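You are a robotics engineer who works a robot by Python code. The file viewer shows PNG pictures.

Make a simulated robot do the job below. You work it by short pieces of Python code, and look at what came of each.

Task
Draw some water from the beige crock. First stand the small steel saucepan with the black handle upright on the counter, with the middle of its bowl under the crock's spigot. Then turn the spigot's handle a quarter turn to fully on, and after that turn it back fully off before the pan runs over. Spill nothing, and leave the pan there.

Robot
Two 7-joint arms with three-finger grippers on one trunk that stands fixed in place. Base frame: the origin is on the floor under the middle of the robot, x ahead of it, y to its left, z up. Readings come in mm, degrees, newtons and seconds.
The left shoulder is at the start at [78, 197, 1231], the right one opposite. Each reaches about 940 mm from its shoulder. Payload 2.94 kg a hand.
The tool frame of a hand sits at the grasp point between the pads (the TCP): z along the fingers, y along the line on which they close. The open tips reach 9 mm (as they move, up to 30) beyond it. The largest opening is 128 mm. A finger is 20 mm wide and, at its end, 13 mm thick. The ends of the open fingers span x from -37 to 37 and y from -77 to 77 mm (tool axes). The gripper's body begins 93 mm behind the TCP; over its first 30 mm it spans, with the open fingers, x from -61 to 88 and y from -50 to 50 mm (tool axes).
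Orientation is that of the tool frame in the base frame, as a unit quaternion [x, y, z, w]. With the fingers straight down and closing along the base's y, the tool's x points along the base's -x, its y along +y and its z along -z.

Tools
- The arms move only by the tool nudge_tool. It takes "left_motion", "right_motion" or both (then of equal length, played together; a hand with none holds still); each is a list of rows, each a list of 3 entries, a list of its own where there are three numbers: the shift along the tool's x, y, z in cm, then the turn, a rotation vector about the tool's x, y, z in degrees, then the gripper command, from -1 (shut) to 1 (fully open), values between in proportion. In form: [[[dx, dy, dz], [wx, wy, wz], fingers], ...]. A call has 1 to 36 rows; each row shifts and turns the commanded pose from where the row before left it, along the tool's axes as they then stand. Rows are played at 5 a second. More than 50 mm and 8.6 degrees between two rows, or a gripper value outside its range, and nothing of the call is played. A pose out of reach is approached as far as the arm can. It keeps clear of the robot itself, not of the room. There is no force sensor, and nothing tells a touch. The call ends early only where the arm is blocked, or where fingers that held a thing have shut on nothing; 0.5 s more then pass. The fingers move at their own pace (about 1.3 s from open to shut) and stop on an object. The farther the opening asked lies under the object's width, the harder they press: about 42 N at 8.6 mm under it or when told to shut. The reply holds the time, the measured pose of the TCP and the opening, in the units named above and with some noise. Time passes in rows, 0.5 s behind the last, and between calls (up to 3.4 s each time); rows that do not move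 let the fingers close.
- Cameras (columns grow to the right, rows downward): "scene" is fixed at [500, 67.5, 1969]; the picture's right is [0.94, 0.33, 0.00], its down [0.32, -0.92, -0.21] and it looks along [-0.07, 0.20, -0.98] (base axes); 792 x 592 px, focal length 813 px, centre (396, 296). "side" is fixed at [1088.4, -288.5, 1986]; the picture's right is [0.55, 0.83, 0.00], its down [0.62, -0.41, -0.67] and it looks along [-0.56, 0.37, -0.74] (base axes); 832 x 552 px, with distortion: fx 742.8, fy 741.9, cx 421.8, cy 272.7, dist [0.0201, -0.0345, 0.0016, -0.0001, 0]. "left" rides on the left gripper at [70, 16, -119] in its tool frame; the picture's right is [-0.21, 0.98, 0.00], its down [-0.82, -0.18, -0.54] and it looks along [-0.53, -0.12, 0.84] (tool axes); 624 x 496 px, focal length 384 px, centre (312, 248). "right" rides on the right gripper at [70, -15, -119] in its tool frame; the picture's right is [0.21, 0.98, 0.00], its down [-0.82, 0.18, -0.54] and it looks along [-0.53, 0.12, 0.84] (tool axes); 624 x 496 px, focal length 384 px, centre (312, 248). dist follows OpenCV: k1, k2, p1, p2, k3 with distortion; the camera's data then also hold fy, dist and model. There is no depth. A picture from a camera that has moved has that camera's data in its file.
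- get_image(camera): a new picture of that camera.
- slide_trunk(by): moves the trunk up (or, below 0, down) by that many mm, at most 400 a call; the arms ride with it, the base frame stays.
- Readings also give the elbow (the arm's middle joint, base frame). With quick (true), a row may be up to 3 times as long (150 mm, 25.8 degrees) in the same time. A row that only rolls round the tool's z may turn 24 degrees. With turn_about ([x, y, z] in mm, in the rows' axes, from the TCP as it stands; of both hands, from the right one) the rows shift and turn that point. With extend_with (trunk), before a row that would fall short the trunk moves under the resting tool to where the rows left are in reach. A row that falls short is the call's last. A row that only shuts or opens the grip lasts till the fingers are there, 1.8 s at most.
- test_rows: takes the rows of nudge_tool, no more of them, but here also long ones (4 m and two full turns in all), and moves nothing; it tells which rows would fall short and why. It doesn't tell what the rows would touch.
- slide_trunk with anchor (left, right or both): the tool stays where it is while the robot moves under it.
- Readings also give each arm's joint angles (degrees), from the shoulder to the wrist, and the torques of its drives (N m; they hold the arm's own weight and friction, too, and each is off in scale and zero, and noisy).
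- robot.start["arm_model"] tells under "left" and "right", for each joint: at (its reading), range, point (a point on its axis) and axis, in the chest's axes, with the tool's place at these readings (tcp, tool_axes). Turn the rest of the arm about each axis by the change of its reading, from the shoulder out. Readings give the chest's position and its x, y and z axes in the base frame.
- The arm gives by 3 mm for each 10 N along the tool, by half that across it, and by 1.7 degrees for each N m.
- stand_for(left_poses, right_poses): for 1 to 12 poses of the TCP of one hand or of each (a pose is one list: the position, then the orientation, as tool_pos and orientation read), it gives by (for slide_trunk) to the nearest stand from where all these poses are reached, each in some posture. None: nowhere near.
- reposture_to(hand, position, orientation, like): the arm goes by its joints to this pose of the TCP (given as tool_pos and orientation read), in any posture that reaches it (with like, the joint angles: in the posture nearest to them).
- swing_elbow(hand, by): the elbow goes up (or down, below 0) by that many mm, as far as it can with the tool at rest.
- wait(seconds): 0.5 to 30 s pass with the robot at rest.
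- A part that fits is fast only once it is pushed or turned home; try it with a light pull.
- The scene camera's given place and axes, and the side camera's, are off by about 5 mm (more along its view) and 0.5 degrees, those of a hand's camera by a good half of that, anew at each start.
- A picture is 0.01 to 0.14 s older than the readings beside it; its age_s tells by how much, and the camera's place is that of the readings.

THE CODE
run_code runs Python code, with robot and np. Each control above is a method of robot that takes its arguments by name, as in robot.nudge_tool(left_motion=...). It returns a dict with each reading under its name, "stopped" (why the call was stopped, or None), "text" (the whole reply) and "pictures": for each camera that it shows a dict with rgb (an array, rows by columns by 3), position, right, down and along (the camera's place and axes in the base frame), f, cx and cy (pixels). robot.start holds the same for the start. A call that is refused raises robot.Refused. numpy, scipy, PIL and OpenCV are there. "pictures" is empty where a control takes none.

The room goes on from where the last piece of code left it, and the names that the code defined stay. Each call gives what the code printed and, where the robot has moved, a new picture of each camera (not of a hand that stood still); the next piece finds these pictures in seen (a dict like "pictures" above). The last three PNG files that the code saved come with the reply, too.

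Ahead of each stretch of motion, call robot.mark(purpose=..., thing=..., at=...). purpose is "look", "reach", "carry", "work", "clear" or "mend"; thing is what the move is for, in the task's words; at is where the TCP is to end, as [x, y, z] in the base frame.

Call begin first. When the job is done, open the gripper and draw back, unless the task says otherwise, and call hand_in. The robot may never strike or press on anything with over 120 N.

Request:
begin()

```text
The code runs in /workdir/runs/start0.
t: 0.0
left_tool_pos: [397.0, 377.9, 1319.5]
left_orientation: [0.0, 1.0, 0.0, 0.0]
left_gripper_width: 128.0
left_joint angles: [42.4, 119.2, 14.6, 101.9, 126.1, -112.3, 30.8]
left_joint torques: [8.85, 15.97, 9.53, -5.01, -0.08, -0.01, -0.07]
left_elbow: [123.7, 510.2, 1412.4]
right_tool_pos: [409.9, -50.5, 1367.4]
right_orientation: [0.0, 1.0, 0.0, 0.0]
right_gripper_width: 128.2
right_joint angles: [139.2, 61.2, -57.9, 101.9, -51.4, 115.2, -94.3]
right_joint torques: [15.39, 3.78, 10.35, -7.49, 0.12, -0.19, -0.04]
right_elbow: [363.8, -343.4, 1445.6]
trunk travel left (down, up): [-448.0, 99.0]
chest position: [43.4, -0.0, 1240.5]
chest axes: [[0.9097, 0.0, -0.4152], [0.0, 1.0, 0.0], [0.4152, 0.0, 0.9097]]
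at 0 s; pictures: scene, right, left, side
```

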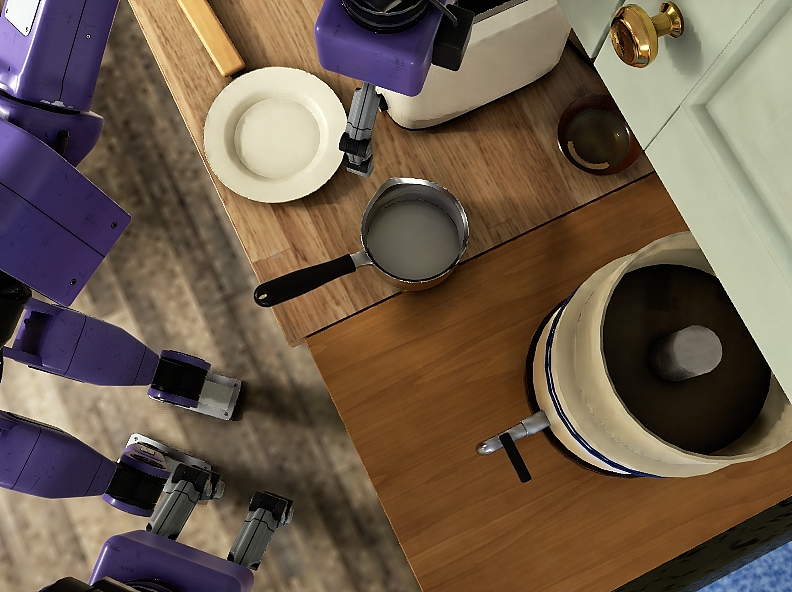

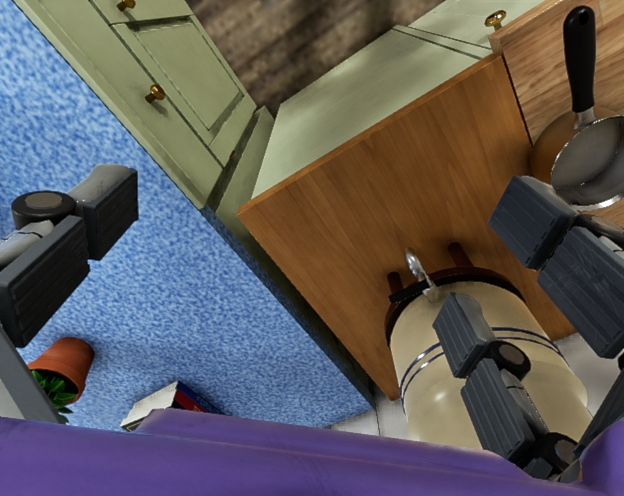

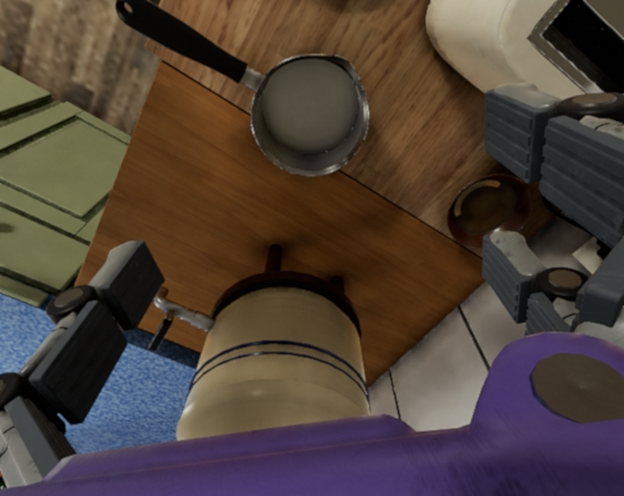

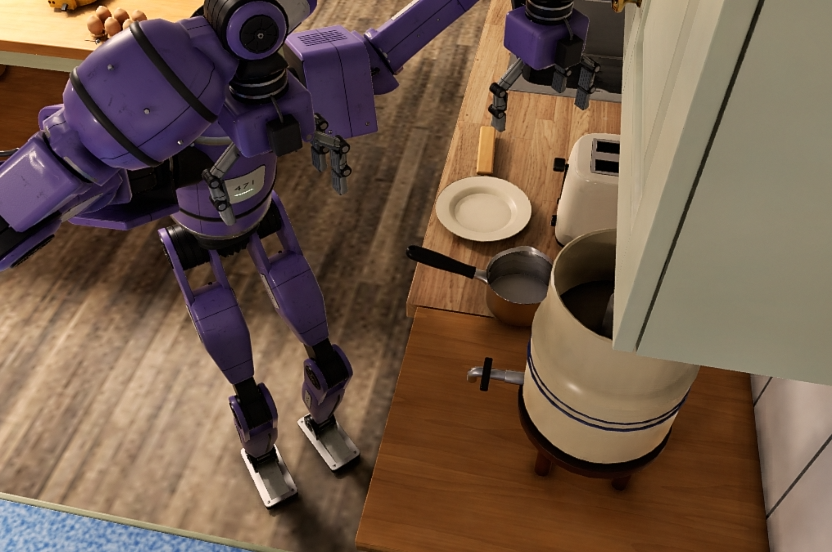

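```python
import numpy as np, cv2
from PIL import Image
from scipy.spatial.transform import Rotation as R
S=robot.start
print(S.keys())
for k,v in S['pictures'].items():
    print(k,{a:(b if a!='rgb' else b.shape) for a,b in v.items()})
print(S['arm_model'])
def crop(p,box,sc,name,grid=True):
    im=Image.fromarray(p['rgb']).crop(box).resize(((box[2]-box[0])*sc,(box[3]-box[1])*sc),Image.BICUBIC)
    a=np.array(im)
    if grid:
        st=20 if sc<8 else 10
        for x in range((box[0]//st+1)*st,box[2],st):
            X=int((x-box[0]+.5)*sc); cv2.line(a,(X,0),(X,10),(0,255,0),1); cv2.putText(a,str(x),(X-12,22),0,0.4,(0,255,0),1)
        for y in range((box[1]//st+1)*st,box[3],st):
            Y=int((y-box[1]+.5)*sc); cv2.line(a,(0,Y),(10,Y),(0,255,0),1); cv2.putText(a,str(y),(12,Y+4),0,0.4,(0,255,0),1)
    Image.fromarray(a).save(name)
P0=S['pictures']
crop(P0['scene'],(240,160,490,330),4,'a.png')
crop(P0['scene'],(460,390,580,500),8,'b.png')
crop(P0['side'],(390,220,590,420),5,'c.png')
```

```text
dict_keys(['stopped', 'text', 't', 'left_tool_pos', 'left_orientation', 'left_gripper_width', 'left_joint angles', 'left_joint torques', 'left_elbow', 'right_tool_pos', 'right_orientation', 'right_gripper_width', 'right_joint angles', 'right_joint torques', 'right_elbow', 'trunk travel left (down, up)', 'chest position', 'chest axes', 'pictures', 'arm_model'])
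scene {'position': array([ 500. ,   67.5, 1969. ]), 'right': array([0.9443, 0.3289, 0.    ]), 'down': array([ 0.3215, -0.923 , -0.2112]), 'along': array([-0.0695,  0.1995, -0.9774]), 'f': 813.3, 'cx': 396.0, 'cy': 296.0, 'age_s': 0.027, 'rgb': (592, 792, 3)}
right {'position': array([ 338.8,  -66.4, 1487.5]), 'right': array([-2.128e-01,  9.771e-01,  8.000e-04]), 'down': array([0.8223, 0.1787, 0.5401]), 'along': array([ 0.5277,  0.1156, -0.8415]), 'f': 383.5, 'cx': 312.0, 'cy': 248.0, 'age_s': 0.049, 'rgb': (496, 624, 3)}
left {'position': array([ 326.5,  391.2, 1437.4]), 'right': array([ 2.156e-01,  9.764e-01, -6.000e-04]), 'down': array([ 0.8216, -0.181 ,  0.5406]), 'along': array([ 0.5277, -0.1171, -0.8413]), 'f': 383.5, 'cx': 312.0, 'cy': 248.0, 'age_s': 0.026, 'rgb': (496, 624, 3)}
side {'position': array([1088.4, -288.5, 1986. ]), 'right': array([0.5545, 0.8322, 0.    ]), 'down': array([ 0.6183, -0.4119, -0.6694]), 'along': array([-0.557 ,  0.3712, -0.7429]), 'f': 742.8, 'cx': 421.8, 'cy': 272.7, 'fy': 741.9, 'dist': array([ 0.0201, -0.0345,  0.0016, -0.0001,  0.    ]), 'model': 'radial', 'age_s': 0.032, 'rgb': (552, 832, 3)}
{'left': {'at': [42.42, 119.24, 14.64, 101.91, 126.14, -112.3, 30.85], 'range': [[-66.0, 170.0], [-23.0, 147.0], [-147.0, 147.0], [2.0, 144.0], [-164.0, 164.0], [-115.0, 115.0], [-172.0, 172.0]], 'point': [[20.0, 125.6, 0.0], [34.6, 196.9, 5.4], [19.2, 294.0, 53.0], [0.4, 511.1, 188.7], [60.4, 485.4, 279.7], [189.5, 377.0, 434.0], [212.3, 377.0, 383.9]], 'axis': [[0.0, -0.9553, -0.2955], [0.7383, -0.1993, 0.6444], [0.1409, -0.8887, -0.4363], [0.8248, 0.3491, -0.4448], [-0.5649, 0.4742, -0.6753], [-0.4664, -0.8586, -0.2128], [-0.4154, 0.0002, 0.9096]], 'slides': [False, False, False, False, False, False, False], 'tcp': [288.3, 377.0, 217.5], 'tool_axes':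 [[-0.9096, -0.0002, -0.4154], [-0.0001, 1.0, -0.0003], [0.4154, -0.0002, -0.9096]]}, 'right': {'at': [139.16, 61.17, -57.91, 101.86, -51.42, 115.16, -94.33], 'range': [[-66.0, 170.0], [-23.0, 147.0], [-147.0, 147.0], [2.0, 144.0], [-164.0, 164.0], [-115.0, 115.0], [-172.0, 172.0]], 'point': [[20.0, -125.6, 0.0], [34.1, -187.4, 36.2], [85.5, -242.3, 115.4], [204.9, -344.8, 318.2], [207.0, -257.9, 388.8], [181.0, -51.7, 483.7], [203.8, -51.7, 433.7]], 'axis': [[0.0, -0.9553, 0.2955], [0.7565, -0.1933, -0.6248], [0.4706, -0.5025, 0.7253], [-0.8822, -0.284, 0.3757], [-0.1136, 0.9025, 0.4155], [-0.9074, 0.0761, -0.4133], [0.4145, 0.0001, -0.91]], 'slides': [False, False, False, False, False, False, False], 'tcp': [279.7, -51.7, 267.1], 'tool_axes': [[-0.91, 0.0005, -0.4145], [0.0005, 1.0, 0.0003], [0.4145, 0.0001, -0.91]]}}
at 0 s; pictures: a.png, b.png, c.png
```

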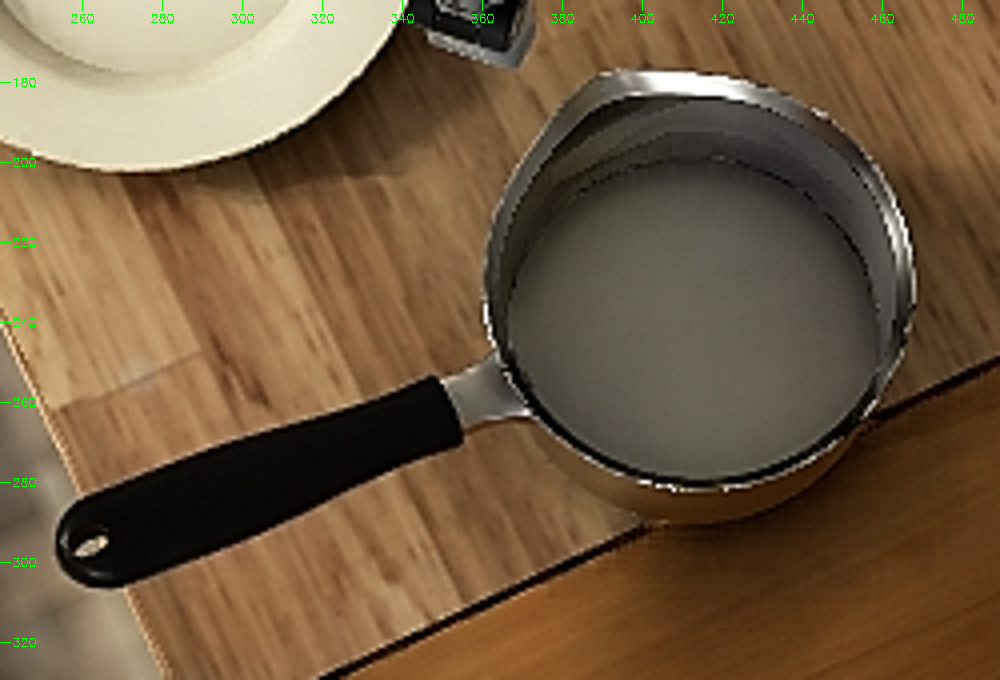

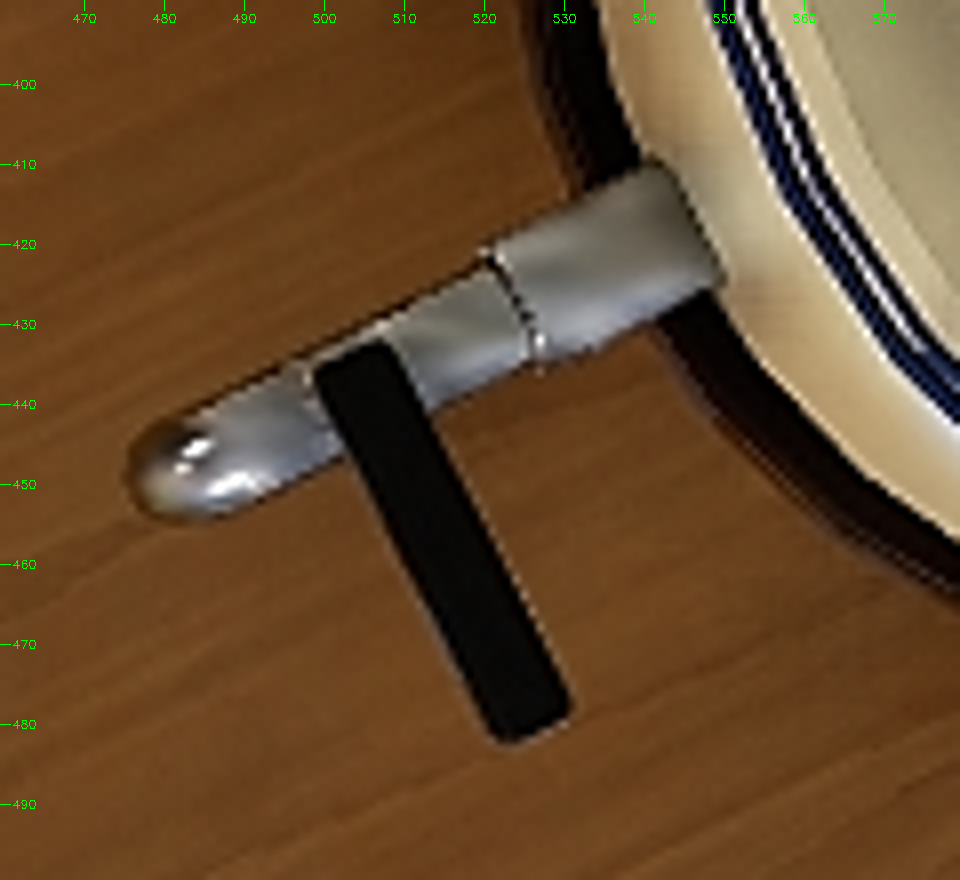

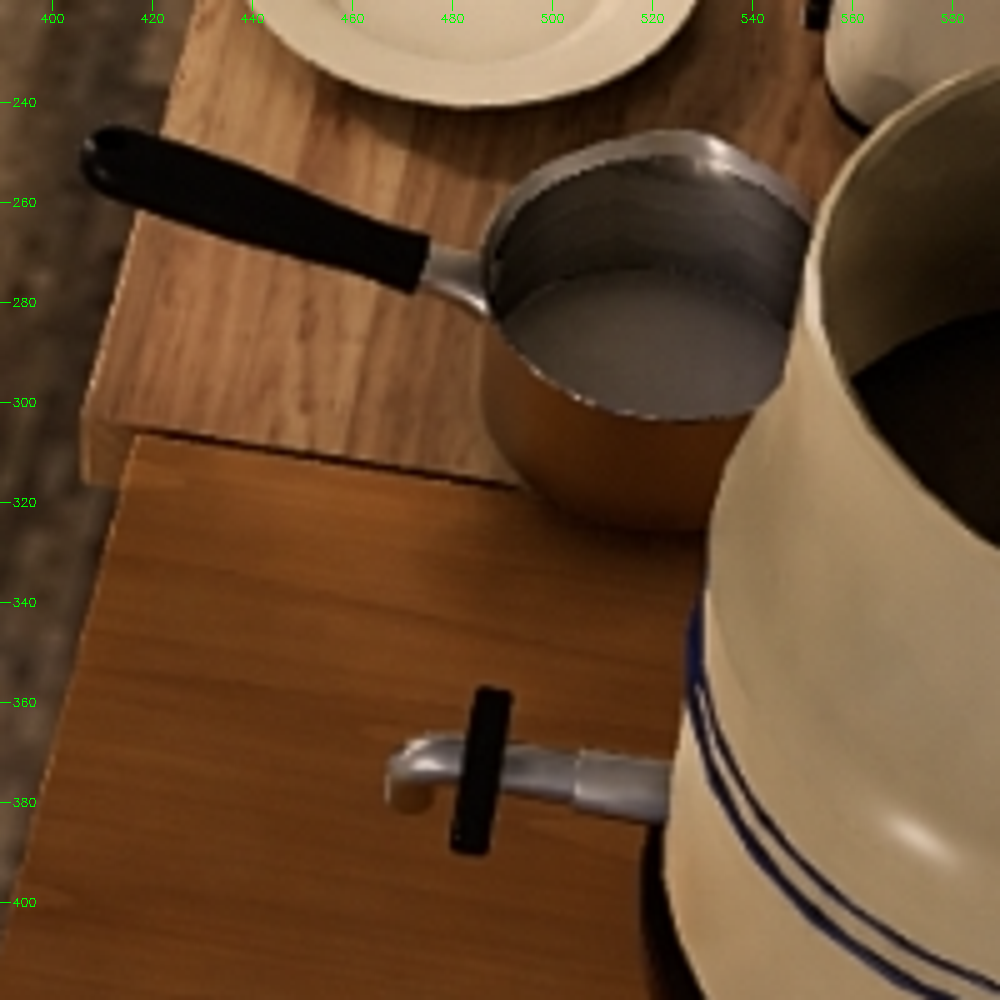

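```python
crop(P0['right'],(370,225,490,325),8,'a.png')
crop(P0['left'],(130,265,250,365),8,'b.png')
crop(P0['left'],(100,0,400,200),3,'c.png')
```

```text
at 0 s; pictures: a.png, b.png, c.png
```

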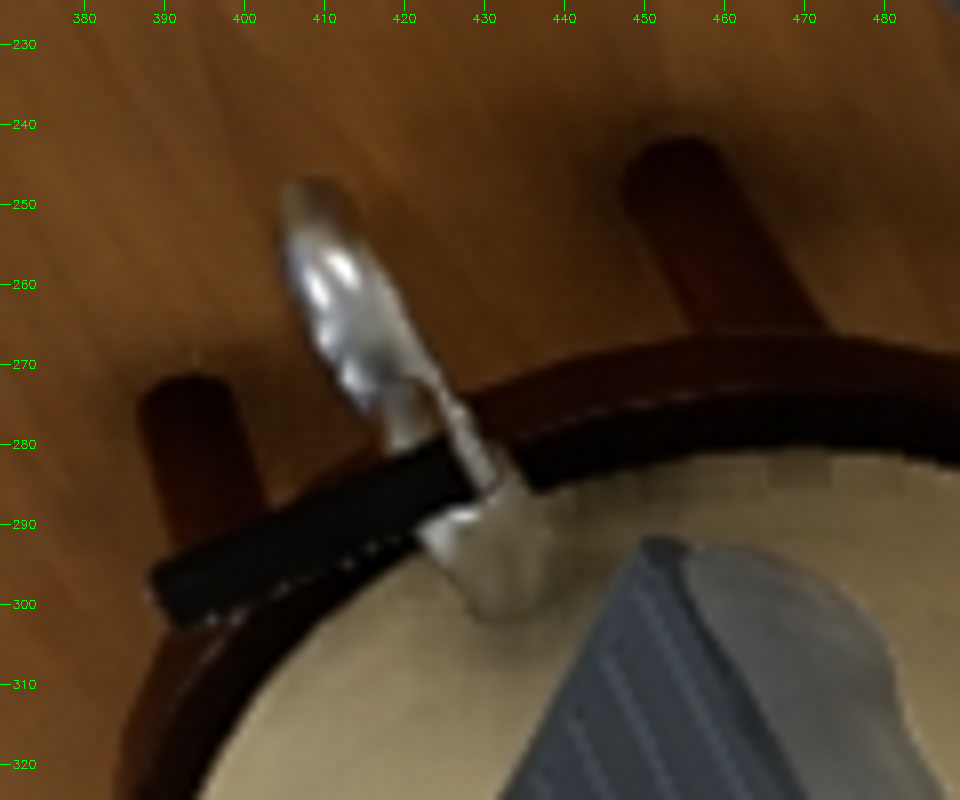

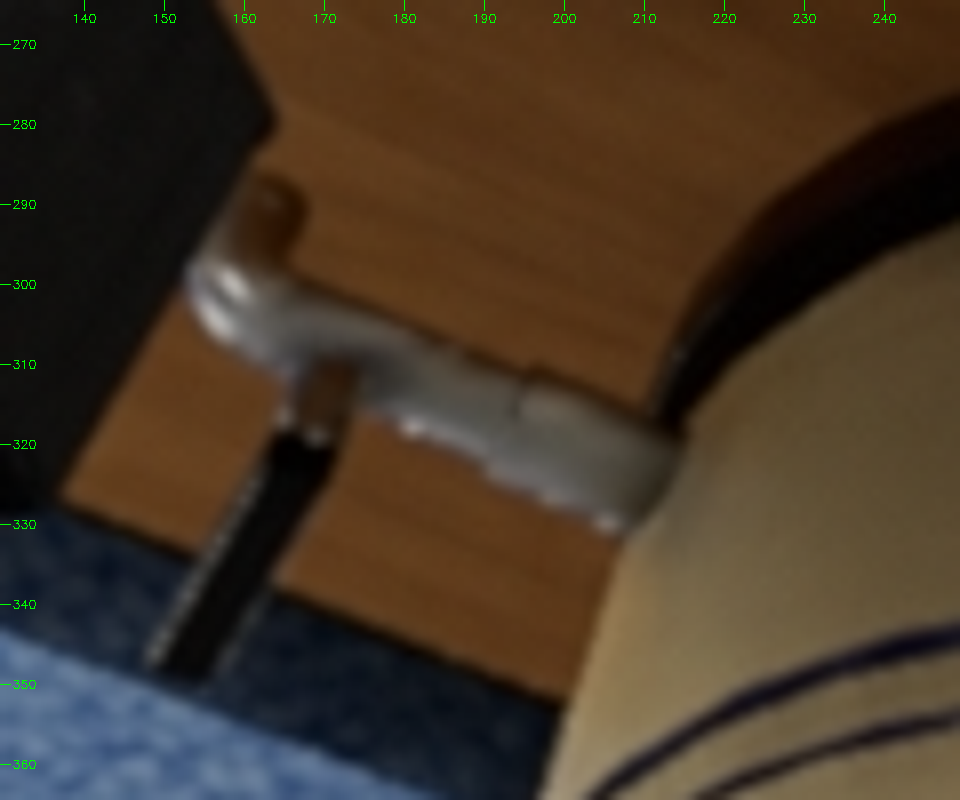

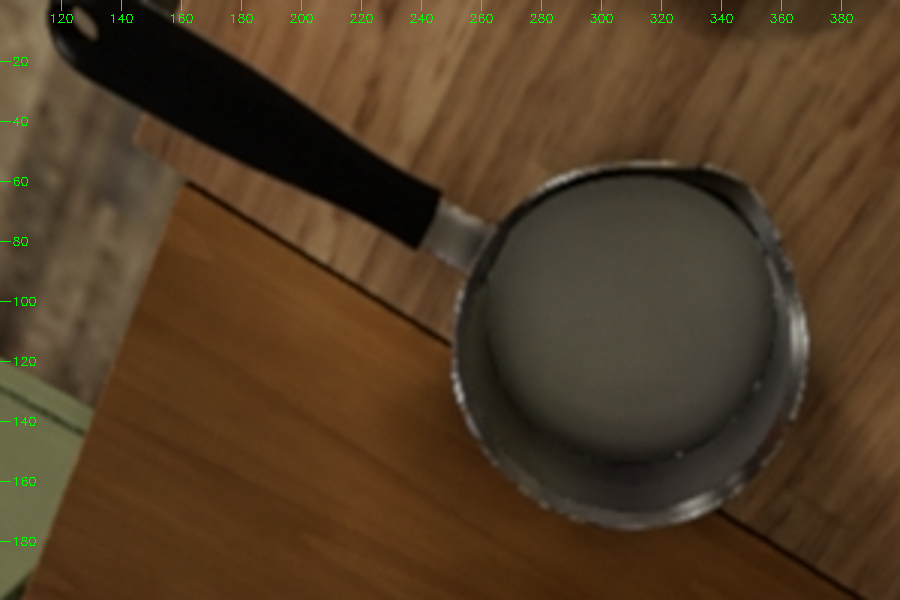

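```python
def ray(p,uv):
    u,v=uv
    if 'dist' in p:
        K=np.array([[p['f'],0,p['cx']],[0,p['fy'],p['cy']],[0,0,1]])
        x,y=cv2.undistortPoints(np.array([[[u,v]]],float),K,np.array(p['dist']))[0,0]
    else:
        x,y=(u-p['cx'])/p['f'],(v-p['cy'])/p['f']
    d=np.array(p['along'])+x*np.array(p['right'])+y*np.array(p['down'])
    return np.array(p['position'],float),d/np.linalg.norm(d)
def proj(p,X):
    X=np.atleast_2d(np.array(X,float))-p['position']
    c=np.stack([X@p['right'],X@p['down'],X@p['along']],1)
    if 'dist' in p:
        K=np.array([[p['f'],0,p['cx']],[0,p['fy'],p['cy']],[0,0,1]])
        return cv2.projectPoints(c,np.zeros(3),np.zeros(3),K,np.array(p['dist']))[0][:,0].squeeze()
    return np.stack([p['cx']+p['f']*c[:,0]/c[:,2],p['cy']+p['f']*c[:,1]/c[:,2]],1).squeeze()
def tri(obs,name=''):
    A=np.zeros((3,3));b=np.zeros(3)
    for p,uv in obs:
        o,d=ray(p,uv);M=np.eye(3)-np.outer(d,d);A+=M;b+=M@o
    X=np.linalg.solve(A,b)
    print(name,X.round(1),[ (proj(p,X)-uv).round(1).tolist() for p,uv in obs])
    return X
def onz(p,uv,z):
    o,d=ray(p,uv);return o+d*(z-o[2])/d[2]
sc,sd,l,r=P0['scene'],P0['side'],P0['left'],P0['right']
tri([(sc,(526.5,480.5)),(sd,(483.3,389)),(r,(390.5,300)),(l,(151.5,349))],'lever tip')
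tri([(sc,(503,433.3)),(sd,(488.5,357.3)),(r,(428,284)),(l,(167.5,320.5))],'lever root')
tri([(sc,(482,448.5)),(sd,(471.3,378.5)),(r,(409,250.5)),(l,(163,290))],'spout')
tri([(sc,(523.7,427.5)),(sd,(504.7,375.5)),(l,(193.5,317))],'collar')
tri([(sc,(262.2,295.2)),(l,(127.5,6.5)),(r,(578.5,14.5))],'hole')
tri([(sc,(352.5,261.5)),(sd,(474,272)),(l,(242.5,72.5)),(r,(583,110))],'handle root')
tri([(sc,(306.5,338)),(sd,(416.5,306.5)),(l,(162,61)),(r,(501,54))],'counter corner')
tri([(sd,(356,543)),(r,(240,207))],'counter corner2')
crop(P0['right'],(484,0,624,220),4,'a.png')
```

```text
lever tip [ 644.1  107.7 1090.9] [[11.3, 0.4], [-3.0, -3.3], [-0.4, -1.4], [-1.6, -3.7]]
lever root [ 605.3  146.7 1090.9] [[10.7, -0.1], [-2.7, -2.4], [0.2, -3.0], [-2.0, -1.9]]
spout [ 593.8  127.3 1038. ] [[10.1, -0.0], [-2.5, -2.6], [-0.5, -1.5], [-1.9, -3.2]]
collar [ 628.1  162.3 1059.2] [[9.9, 0.4], [-2.7, -2.5], [-1.9, -4.5]]
hole [ 286.6  215.1 1005.8] [[7.5, -0.4], [-6.2, -6.2], [0.6, -2.8]]
handle root [373.6 299.6 971.6] [[9.5, -0.4], [-1.8, -2.1], [-1.4, -0.8], [0.1, -5.1]]
counter corner [341.6 194.3 909. ] [[7.7, 0.4], [-1.2, -1.7], [-2.1, -4.6], [-1.3, -1.0]]
counter corner2 [ 661.4 -123.7  883.4] [[-0.7, 0.3], [0.6, 0.3]]
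at 0 s; pictures: a.png
```

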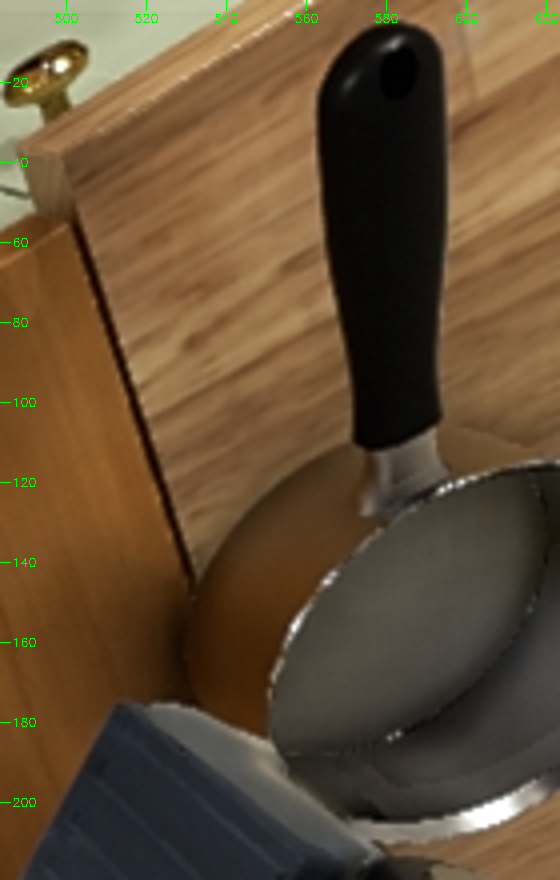

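```python
def multi(items,name,half=20,s=8):
    tiles=[]
    for p,(u,v) in items:
        u0,v0=int(round(u))-half,int(round(v))-half
        im=Image.fromarray(p['rgb']).crop((u0,v0,u0+2*half,v0+2*half)).resize((2*half*s,2*half*s),Image.BICUBIC)
        a=np.array(im).astype(float); a=(255*(a/255)**0.65).astype(np.uint8)
        for x in range((u0//10+1)*10,u0+2*half,10):
            X=int((x-u0+.5)*s); cv2.line(a,(X,0),(X,8),(0,255,0),1); cv2.putText(a,str(x),(X-12,20),0,0.4,(0,255,0),1)
        for y in range((v0//10+1)*10,v0+2*half,10):
            Y=int((y-v0+.5)*s); cv2.line(a,(0,Y),(8,Y),(0,255,0),1); cv2.putText(a,str(y),(10,Y+4),0,0.4,(0,255,0),1)
        cv2.drawMarker(a,(int((u-u0+.5)*s),int((v-v0+.5)*s)),(255,0,255),cv2.MARKER_CROSS,10,1)
        tiles.append(a)
    while len(tiles)%4: tiles.append(np.zeros_like(tiles[0]))
    Image.fromarray(np.vstack([np.hstack(tiles[i:i+4]) for i in range(0,len(tiles),4)])).save(name)
multi([(sc,(526.5,480.5)),(sd,(483.3,389)),(r,(390.5,300)),(l,(151.5,349)),
(sc,(503,433.3)),(sd,(488.5,357.3)),(r,(428,284)),(l,(167.5,320.5)),
(sc,(306.5,338)),(sd,(416.5,306.5)),(r,(501,54)),(l,(162,61))],'a.png')
multi([(sc,(262.2,295.2)),(sd,(411,250)),(r,(583,17)),(l,(127.5,6.5)),
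(sc,(352.5,261.5)),(sd,(474,272)),(r,(583,110)),(l,(242.5,72.5)),
(sc,(290,347)),(sd,(356,543)),(r,(240,207)),(l,(146,47))],'b.png')
crop(P0['left'],(0,0,624,496),2,'c.png')
```

```text
at 0 s; pictures: a.png, b.png, c.png
```

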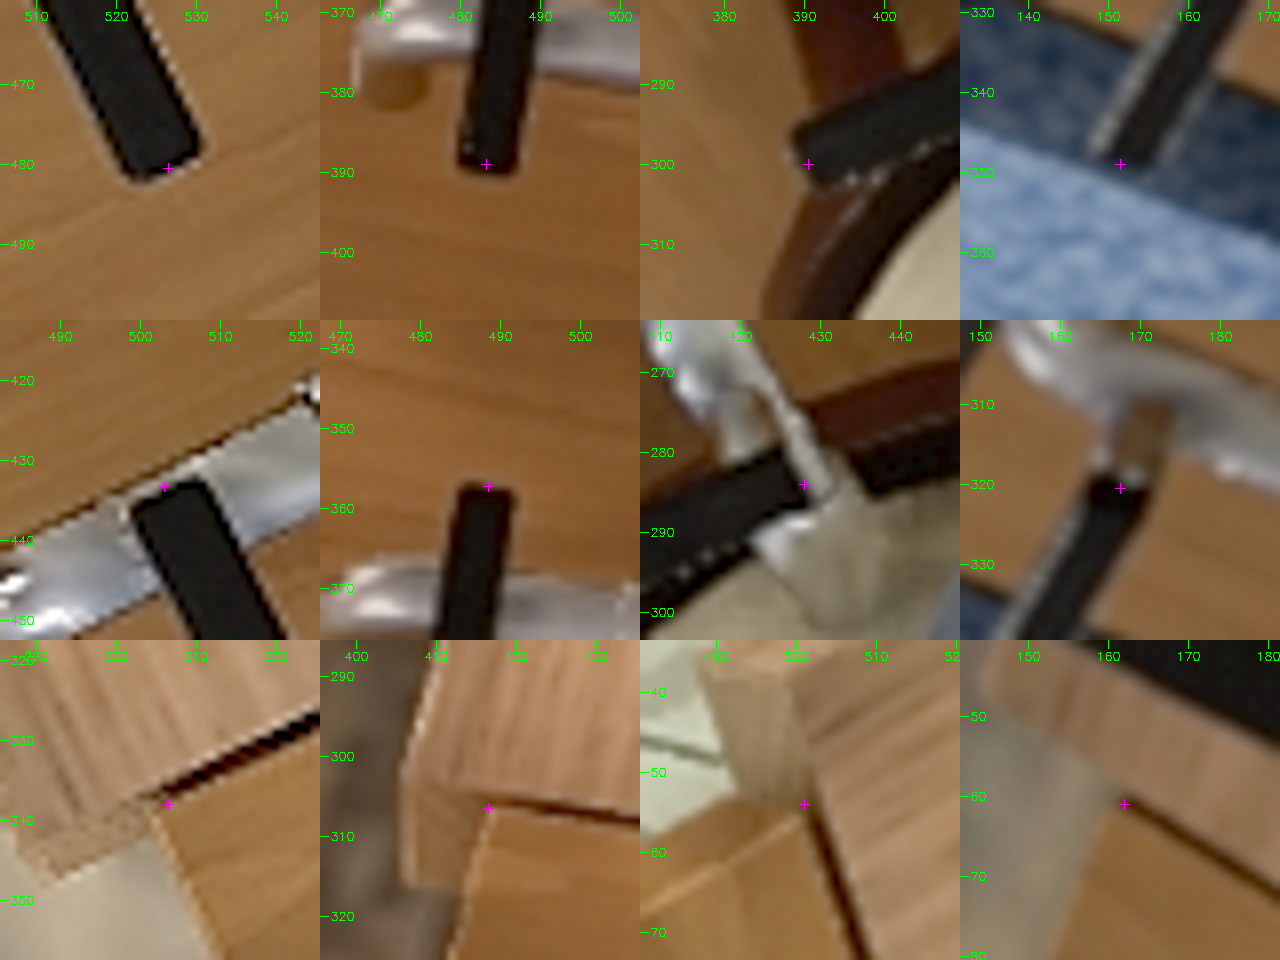

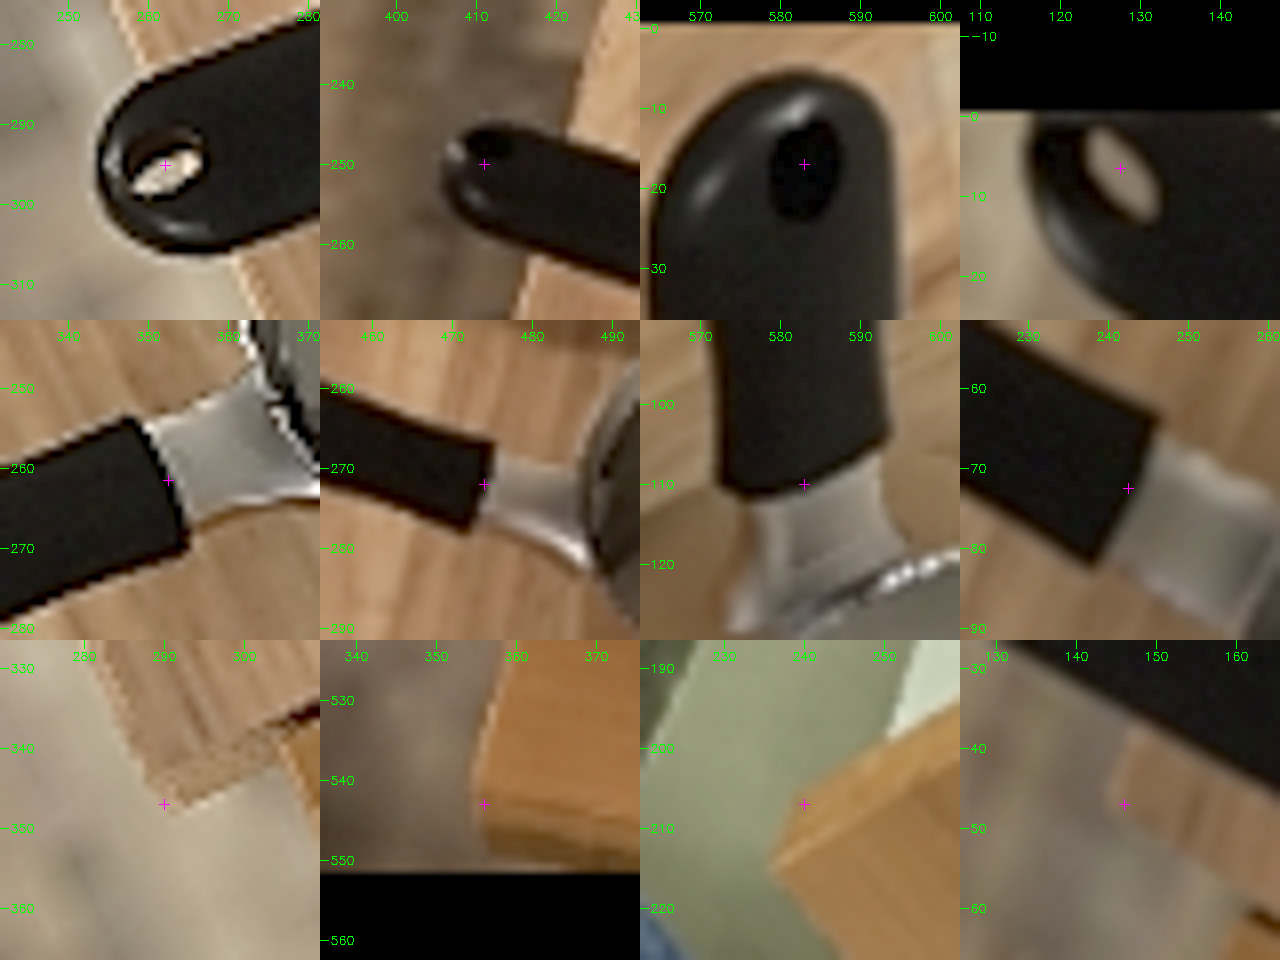

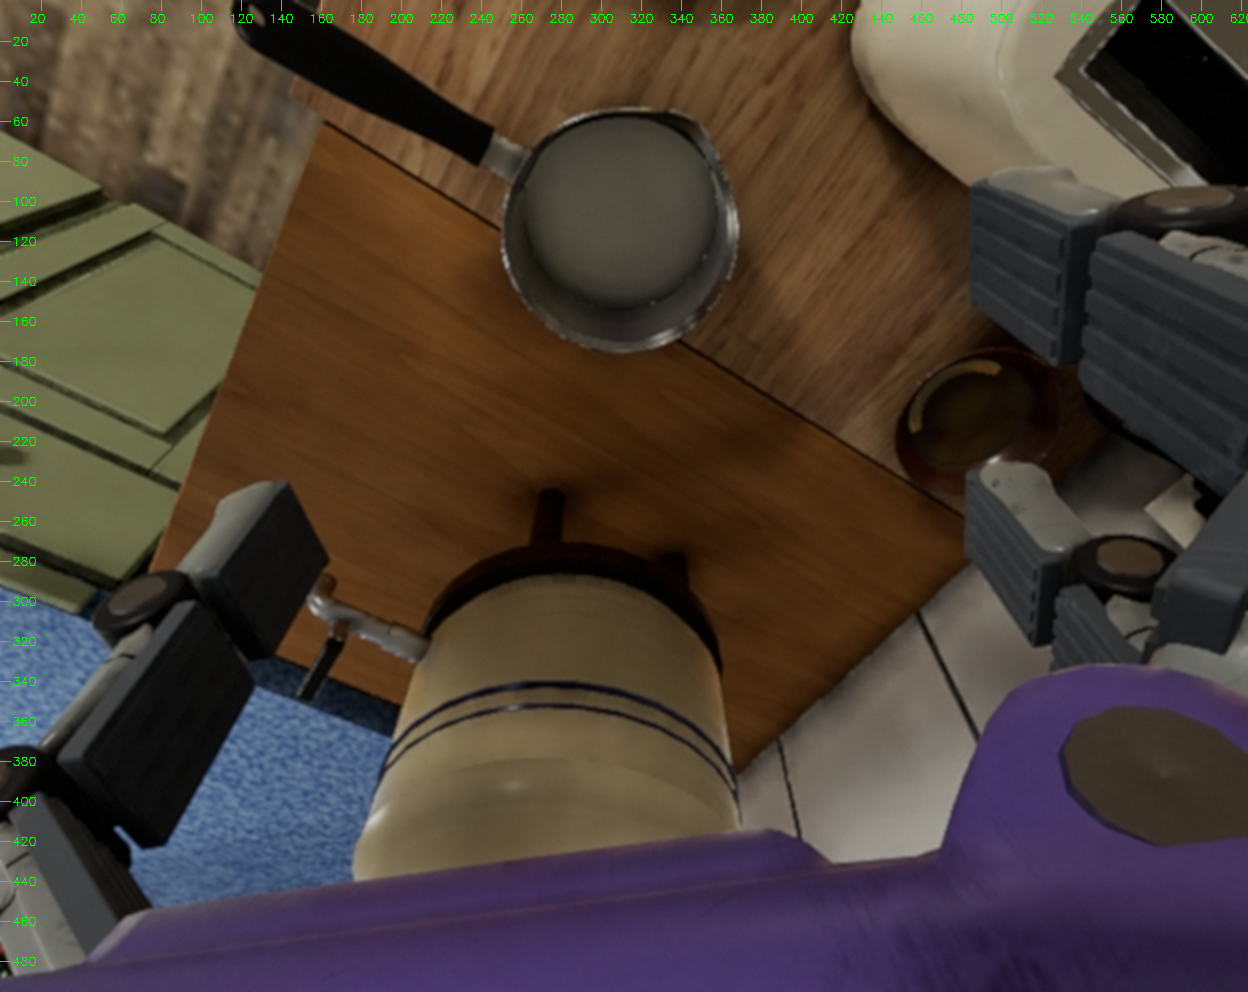

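```python
from scipy.optimize import least_squares
for k in P0: P0[k]['name']=k
OBS={
'ltip':[(sc,(526.3,480)),(sd,(483.3,388)),(r,(390.8,300.3)),(l,(151.5,349.3))],
'lroot':[(sc,(503,433.3)),(sd,(488.3,357.2)),(r,(427.7,284.3)),(l,(166.8,321.5))],
'c1':[(sc,(305.0,338.8)),(sd,(416.5,306.5)),(r,(501,55)),(l,(162,61))],
'c2':[(sd,(355,542.5)),(r,(236.3,214.5))],
'hole':[(sc,(261.8,294.3)),(sd,(411.8,247.6)),(r,(583,17.5))],
'hroot':[(sc,(352.8,261)),(sd,(474,271.5)),(r,(583.5,109.7)),(l,(242.3,72.5))],
'collar':[(sc,(523.7,427.5)),(sd,(504.7,375.5)),(l,(193.5,317))],
}
def corr(p,c):
    q=dict(p); M=np.stack([p['right'],p['down'],p['along']],1)
    q['position']=p['position']+M@c[:3]
    M2=M@R.from_rotvec(np.radians(c[3:])).as_matrix()
    q['right'],q['down'],q['along']=M2.T
    return q
names=['scene','side','left','right']
SIG={'scene':[4,4,7,.45,.45,.45],'side':[4,4,7,.45,.45,.45],'left':[2.3,2.3,3.5,.25,.25,.25],'right':[2.3,2.3,3.5,.25,.25,.25]}
def BA(OBS,extra=None):
    keys=list(OBS)
    import io,contextlib
    with contextlib.redirect_stdout(io.StringIO()):
        X0=np.array([tri(OBS[k]) for k in keys])
    def un(x): return {n:x[6*i:6*i+6] for i,n in enumerate(names)},{k:x[24+3*i:27+3*i] for i,k in enumerate(keys)}
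    def f(x):
        C,X=un(x);res=[]
        for k in keys:
            for p,uv in OBS[k]:
                s=np.hypot(0.5,p['f']*0.7/np.linalg.norm(X[k]-p['position'])) if p['name'] in('left','right') else 0.5
                res+=list((proj(corr(p,C[p['name']]),X[k])-uv)/s)
        for n in names: res+=list(C[n]/SIG[n])
        if extra: res+=extra(X)
        return np.array(res)
    s=least_squares(f,np.r_[np.zeros(24),X0.ravel()])
    C,X=un(s.x); sdv=un(np.sqrt(np.diag(np.linalg.inv(s.jac.T@s.jac))))[1]
    for n in names: print(n,C[n].round(2))
    for k in keys: print(k,X[k].round(1),sdv[k].round(1),[(proj(corr(p,C[p['name']]),X[k])-uv).round(1).tolist() for p,uv in OBS[k]])
    print('cost',2*s.cost)
    return C,X
ex=lambda X:[(X['c1'][2]-X['c2'][2])/1,(X['ltip'][2]-X['lroot'][2])/0.7]
C,X=BA(OBS,ex)
crop(P0['side'],(490,220,730,510),4,'a.png')
crop(P0['right'],(360,220,624,460),4,'b.png')
crop(P0['scene'],(500,200,792,500),3,'c.png')
```

```text
scene [ 4.48 -1.45 -4.93 -0.03  0.52 -0.02]
side [-2.61 -3.46  3.82 -0.06  0.03 -0.07]
left [ 0.39  0.31  1.15  0.27 -0.15  0.22]
right [-0.87 -0.98  0.6  -0.06  0.11 -0.44]
ltip [ 645.3  108.9 1091.6] [2.5 2.1 3.3] [[0.3, -0.2], [-0.3, -0.2], [-0.6, 0.4], [0.1, -0.6]]
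lroot [ 607.   147.1 1091.6] [2.4 2.  3.3] [[-0.0, -0.0], [-0.0, 0.0], [0.1, -0.6], [0.1, 0.7]]
c1 [343.1 195.1 907.5] [2.5 2.3 4.6] [[-0.0, 0.0], [0.5, 0.3], [-0.3, 0.8], [-0.6, -1.3]]
c2 [ 665.3 -126.5  907.2] [3.  2.8 4.5] [[-0.2, -0.1], [0.1, 0.4]]
hole [ 289.4  217.9 1007.7] [2.4 2.4 4.4] [[0.1, -0.5], [-0.8, 0.1], [-0.1, 0.4]]
hroot [374.8 301.1 970.4] [2.4 2.4 4.4] [[-0.3, 0.4], [0.4, 0.1], [0.6, -1.4], [0.6, 1.6]]
collar [ 630.6  163.2 1060.6] [2.5 2.1 3.5] [[-0.0, 0.3], [0.3, -0.2], [-0.1, -0.3]]
cost 40.221336550353534
at 0 s; pictures: a.png, b.png, c.png
```

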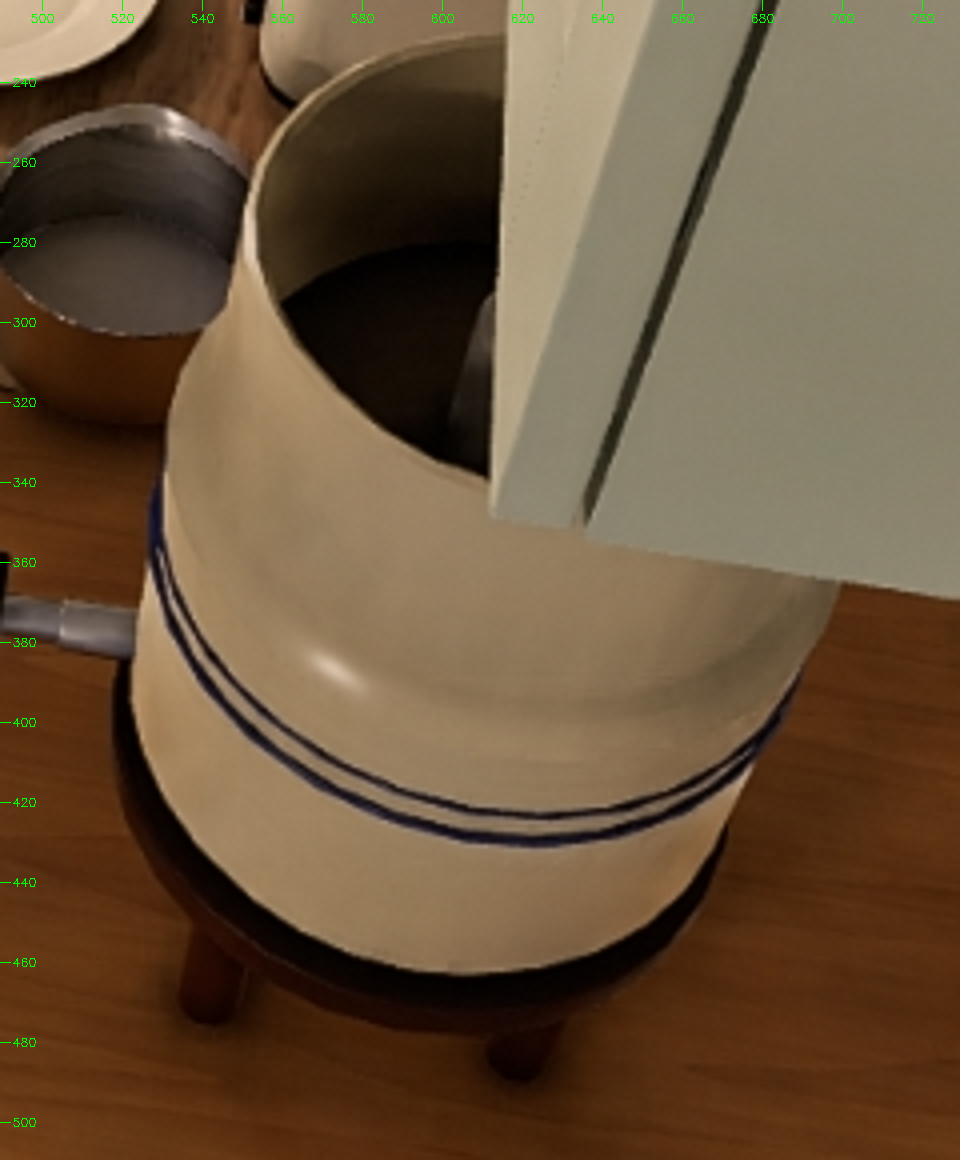

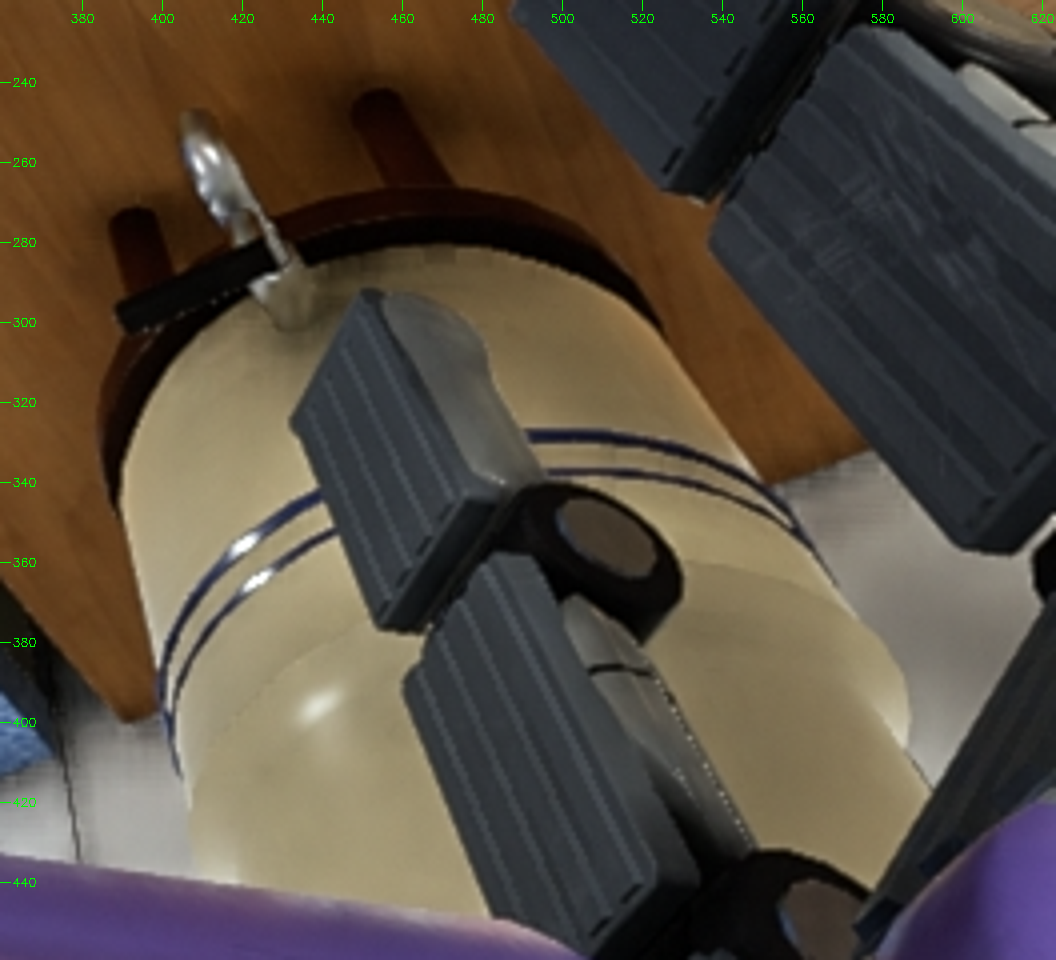

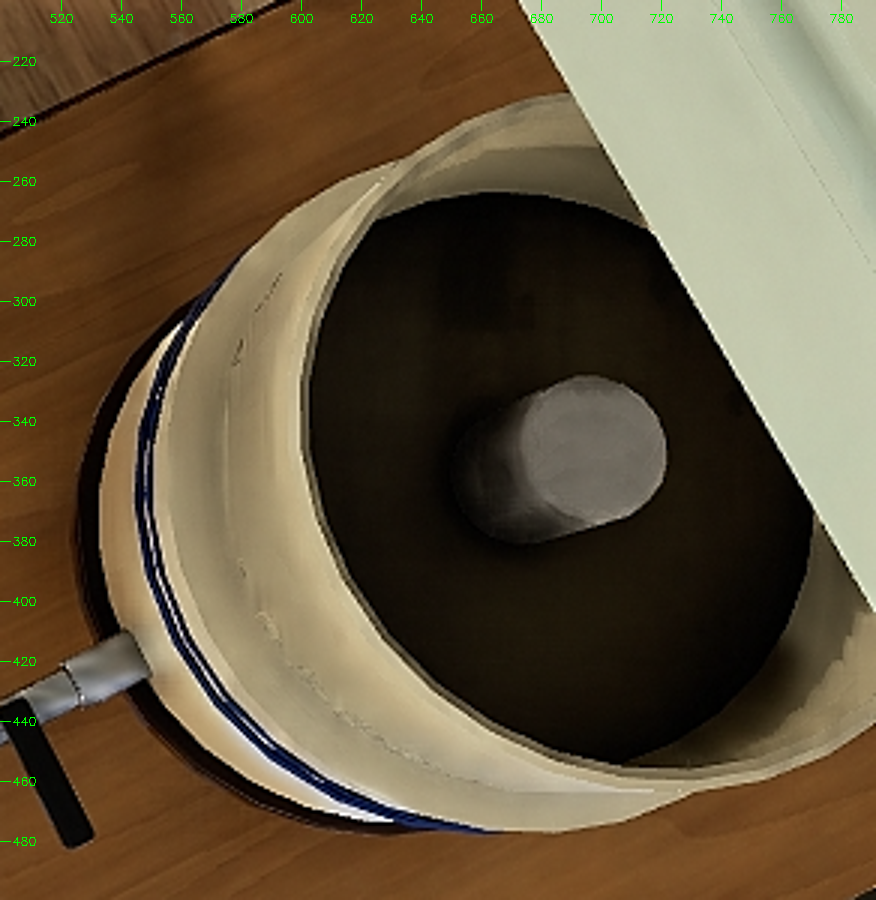

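```python
cc=lambda p:corr(p,C[p['name']])
Sc,Sd,L,Rr=map(cc,(sc,sd,l,r))
def fitcircle(obs,x0,name=''):
    def f(x):
        return [np.linalg.norm(onz(p,uv,x[2])[:2]-x[:2])-x[3] for p,uvs in obs for uv in uvs]
    s=least_squares(f,x0);print(name,s.x.round(1),'rms',np.sqrt(np.mean(s.fun**2)).round(2));return s.x
top=fitcircle([(Sc,[(599.5,340),(605,385),(627,418),(660,444),(720,459),(770,452),(612,288),(640,250),(680,231.5)]),(Sd,[(550.5,275),(560,250),(590,231.5),(612,228),(570,315),(600,336)])],[720,250,1280,95],'crock top')
bot=fitcircle([(Sc,[(532.5,370),(537,340),(550,318),(536,400),(560,440),(590,463),(610,471)]),(Sd,[(522.5,395),(530,420),(555,448),(600,462.5),(640,457),(665,437)]),(Rr,[(389.5,340),(400,313),(450,282),(470,280.5),(500,286),(520,299)]),(L,[(280,287),(240,297),(320,293),(350,318)])],[720,250,1030,100],'crock bottom')
st=fitcircle([(Sc,[(545.5,360),(552,400),(575,440),(610,467),(551,325)]),(Sd,[(620,429),(660,421),(580,420),(550,398),(532,372)]),(Rr,[(500,328),(530,333),(420,356),(403,378)]),(L,[(275,342),(230,350),(320,349),(200,371)])],[720,250,1120,105],'stripe')
rim=fitcircle([(Sc,[(360.3,232),(366,254),(380,270),(410,282),(440,274),(459,258),(468,232),(462,207),(445,188)]),(L,[(250.5,120),(258,143),(280,167),(312,175.5),(345,165),(364,138),(369,113),(262,78),(290,56.5)]),(Sd,[(486,273),(490,285),(505,298.5),(525,303),(492,259),(548,259)])],[425,350,980,65],'pan rim')
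pb=fitcircle([(Sc,[(367,238),(375,216),(395,201),(415,199),(440,207),(455,225),(459,243)]),(L,[(263,112),(272,135),(300,153),(326,151),(352,128),(357,105)]),(Sd,[(492,283),(505,275),(520,273.5),(540,280)])],[425,350,915,60],'pan floor')
for n,o in {'leg1':[(Rr,(453.5,247)),(L,(275,249))],'leg2':[(Rr,(392.5,276)),(Sd,(541.5,469))]}.items(): tri(o,n)
sp=tri([(Sc,(482,448.5)),(Sd,(471.3,378)),(Rr,(409,250.5)),(L,(163,290))],'spout')
tri([(Sc,(545,417.5)),(L,(211,325)),(Rr,(432.5,295))],'pipe root')
print(onz(Sd,(612.5,348.5),1400),onz(Sd,(612.5,348.5),1450))
for z in (1350,1400,1450): print(z,onz(Sc,(645,150),z),onz(Sc,(791,402),z))
```

```text
crock top [ 726.8  258.2 1301.2   97.3] rms 1.42
crock bottom [ 726.7  259.7 1042.   108. ] rms 1.21
stripe [ 726.4  259.6 1143.   111.5] rms 1.35
pan rim [436.8 363.5 981.3  67.8] rms 1.45
pan floor [436.5 364.  914.1  63.3] rms 1.13
leg1 [642.  258.3 911.1] [[0.0, -0.0], [-0.0, 0.0]]
leg2 [728.  174.9 910.5] [[0.4, 0.2], [-0.3, 0.3]]
spout [ 595.3  128.3 1037.9] [[-0.4, -0.6], [0.0, 0.2], [-0.3, 0.6], [-0.0, -0.2]]
pipe root [ 649.4  180.7 1058.8] [[-0.8, 1.0], [0.4, -1.1], [0.3, 1.4]]
[ 829.45305215  103.768663   1400.        ] [ 851.07927255   70.32640342 1450.        ]
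1350 [ 617.88740858  381.02512922 1350.        ] [ 778.65299385  219.46000497 1350.        ]
1400 [ 608.77239799  356.05422238 1400.        ] [ 756.65873399  207.43240006 1400.        ]
1450 [ 599.65738741  331.08331554 1450.        ] [ 734.66447413  195.40479515 1450.        ]
at 0 s; pictures: none, as the robot has not moved
```

```python
def az(a): return np.array([np.cos(np.radians(a)),np.sin(np.radians(a)),0])
Z=np.array([0,0,1.])
def down(xaz):
    x=az(xaz);z=-Z;return R.from_matrix(np.stack([x,np.cross(z,x),z],1))
def lean(Rt,a,deg):  # wrist leans toward azimuth a
    return R.from_rotvec(np.cross(Z,az(a))*np.radians(deg))*Rt
G=lambda w: float(np.clip(w/64-1,-1,1))
def rows_from(p0,R0,poses):
    rows=[];p,Q=np.array(p0,float),R0
    for p1,Q1,g in poses:
        rows.append([(Q.inv().apply(p1-p)/10).tolist(),np.degrees((Q.inv()*Q1).as_rotvec()).tolist(),float(g)]);p,Q=np.array(p1,float),Q1
    return rows
def ease(n,a=0.3):
    t=np.linspace(0,1,1001);v=np.minimum(1,np.minimum(t,1-t)/a);v=np.sin(v*np.pi/2);s=np.cumsum(v);s=(s-s[0])/(s[-1]-s[0])
    return np.interp(np.arange(1,n+1)/n,t,s)
def bez(P,n,a=0.3):
    from math import comb
    P=np.array(P,float);m=len(P)-1;t=np.linspace(0,1,500)[:,None]
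    B=sum(comb(m,i)*t**i*(1-t)**(m-i)*P[i] for i in range(m+1))
    d=np.r_[0,np.cumsum(np.linalg.norm(np.diff(B,axis=0),axis=1))];s=ease(n,a)
    return np.stack([np.interp(s*d[-1],d,B[:,k]) for k in range(3)],1),s
def path(P,R0,R1,g0,g1,n,rs=(0,1),gs=(0,1),a=0.3):
    B,s=bez(P,n,a);w=(R0.inv()*R1).as_rotvec()
    fr=lambda s,r:np.clip((s-r[0])/(r[1]-r[0]),0,1)
    return [(b,R0*R.from_rotvec(w*fr(t,rs)),g0+(g1-g0)*fr(t,gs)) for b,t in zip(B,s)]
def mx(rows): return round(max(np.linalg.norm(x[0]) for x in rows)*10,1),round(max(np.linalg.norm(x[1]) for x in rows),1),len(rows)
cmd={h:(np.array(S[h+'_tool_pos'],float),R.from_quat(S[h+'_orientation'])) for h in('left','right')}
# finger geometry from the left hand camera
def intool(p,uv,y,tp,tR):
    o,d=ray(p,uv);o=tR.inv().apply(o-tp);d=tR.inv().apply(d);return o+d*(y-o[1])/d[1]
for uv in [(143,241),(164,280),(104,295),(135,329)]: print('thumb',intool(l,uv,-64,*cmd['left']).round(1))
for uv in [(485,91),(486,152),(527,108),(529,182),(483,235),(482,275),(517,274),(517,321)]: print('finger',intool(l,uv,64,*cmd['left']).round(1))
print('plate',onz(Sc,(277,134),928),onz(Sc,(305,196),928))
panc=np.array([436.7,363.7,0]);ha=-135.3
gp=panc+az(ha)*135;gp[2]=985
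Rg=down(ha)
pl=gp+np.r_[sp[:2]-panc[:2],0]
print(gp,pl)
print(robot.test_rows(left_motion=rows_from(*cmd['left'],[(gp+70*Z,Rg,0),(gp,Rg,0),(gp+25*Z,Rg,0),(pl+25*Z,Rg,0),(pl,Rg,0)]))['text'])
piv=np.array([610.8,143.3,1087.5])
for xa in (135,-45):
    R0=lean(lean(down(xa),-135,22),-45,15);p0=piv+az(-45)*25-R0.apply([0,0,20])
    ps=[(p0-R0.apply([0,0,70]),R0,0),(p0,R0,0)]+[(piv+R.from_euler('z',-t,degrees=True).apply(p0-piv),R.from_euler('z',-t,degrees=True)*R0,0) for t in(30,60,90)]
    print(xa,robot.test_rows(right_motion=rows_from(*cmd['right'],ps)))
```

```text
thumb [ 11.2 -64.    3. ]
thumb [ -7.4 -64.    3. ]
thumb [ 11.4 -64.  -28.4]
thumb [ -6.3 -64.  -25.2]
finger [33.7 64.  17.7]
finger [13.2 64.  15.5]
finger [ 34.9  64.  -11.8]
finger [ 15.3  64.  -16.3]
finger [-22.6  64.   16.5]
finger [-43.5  64.   16.6]
finger [-19.7  64.  -13.9]
finger [-38.9  64.  -16.8]
plate [210.39627194 446.68020405 928.        ] [277.91825254 375.54728978 928.        ]
[340.74207103 268.74171512 985.        ] [499.30067515  33.35081482 985.        ]
every row is in reach
135 {'stopped': None, 'text': 'every row is in reach', 'every row is in reach': '', 'pictures': {}}
-45 {'stopped': None, 'text': 'right hand would fall short: row 1, 2, 3, 4 (row 1: joint 7 at its end (1 is at the shoulder); short by 138.0 mm and 57.0 degrees; another posture of the arm reaches the last pose; with extend_with the robot looks for a place from which the rows are in reach)', 'right hand would fall short': 'row 1, 2, 3, 4 (row 1: joint 7 at its end (1 is at the shoulder); short by 138.0 mm and 57.0 degrees; another posture of the arm reaches the last pose; with extend_with the robot looks for a place from which the rows are in reach)', 'pictures': {}}
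at 0 s; pictures: scene, side
```

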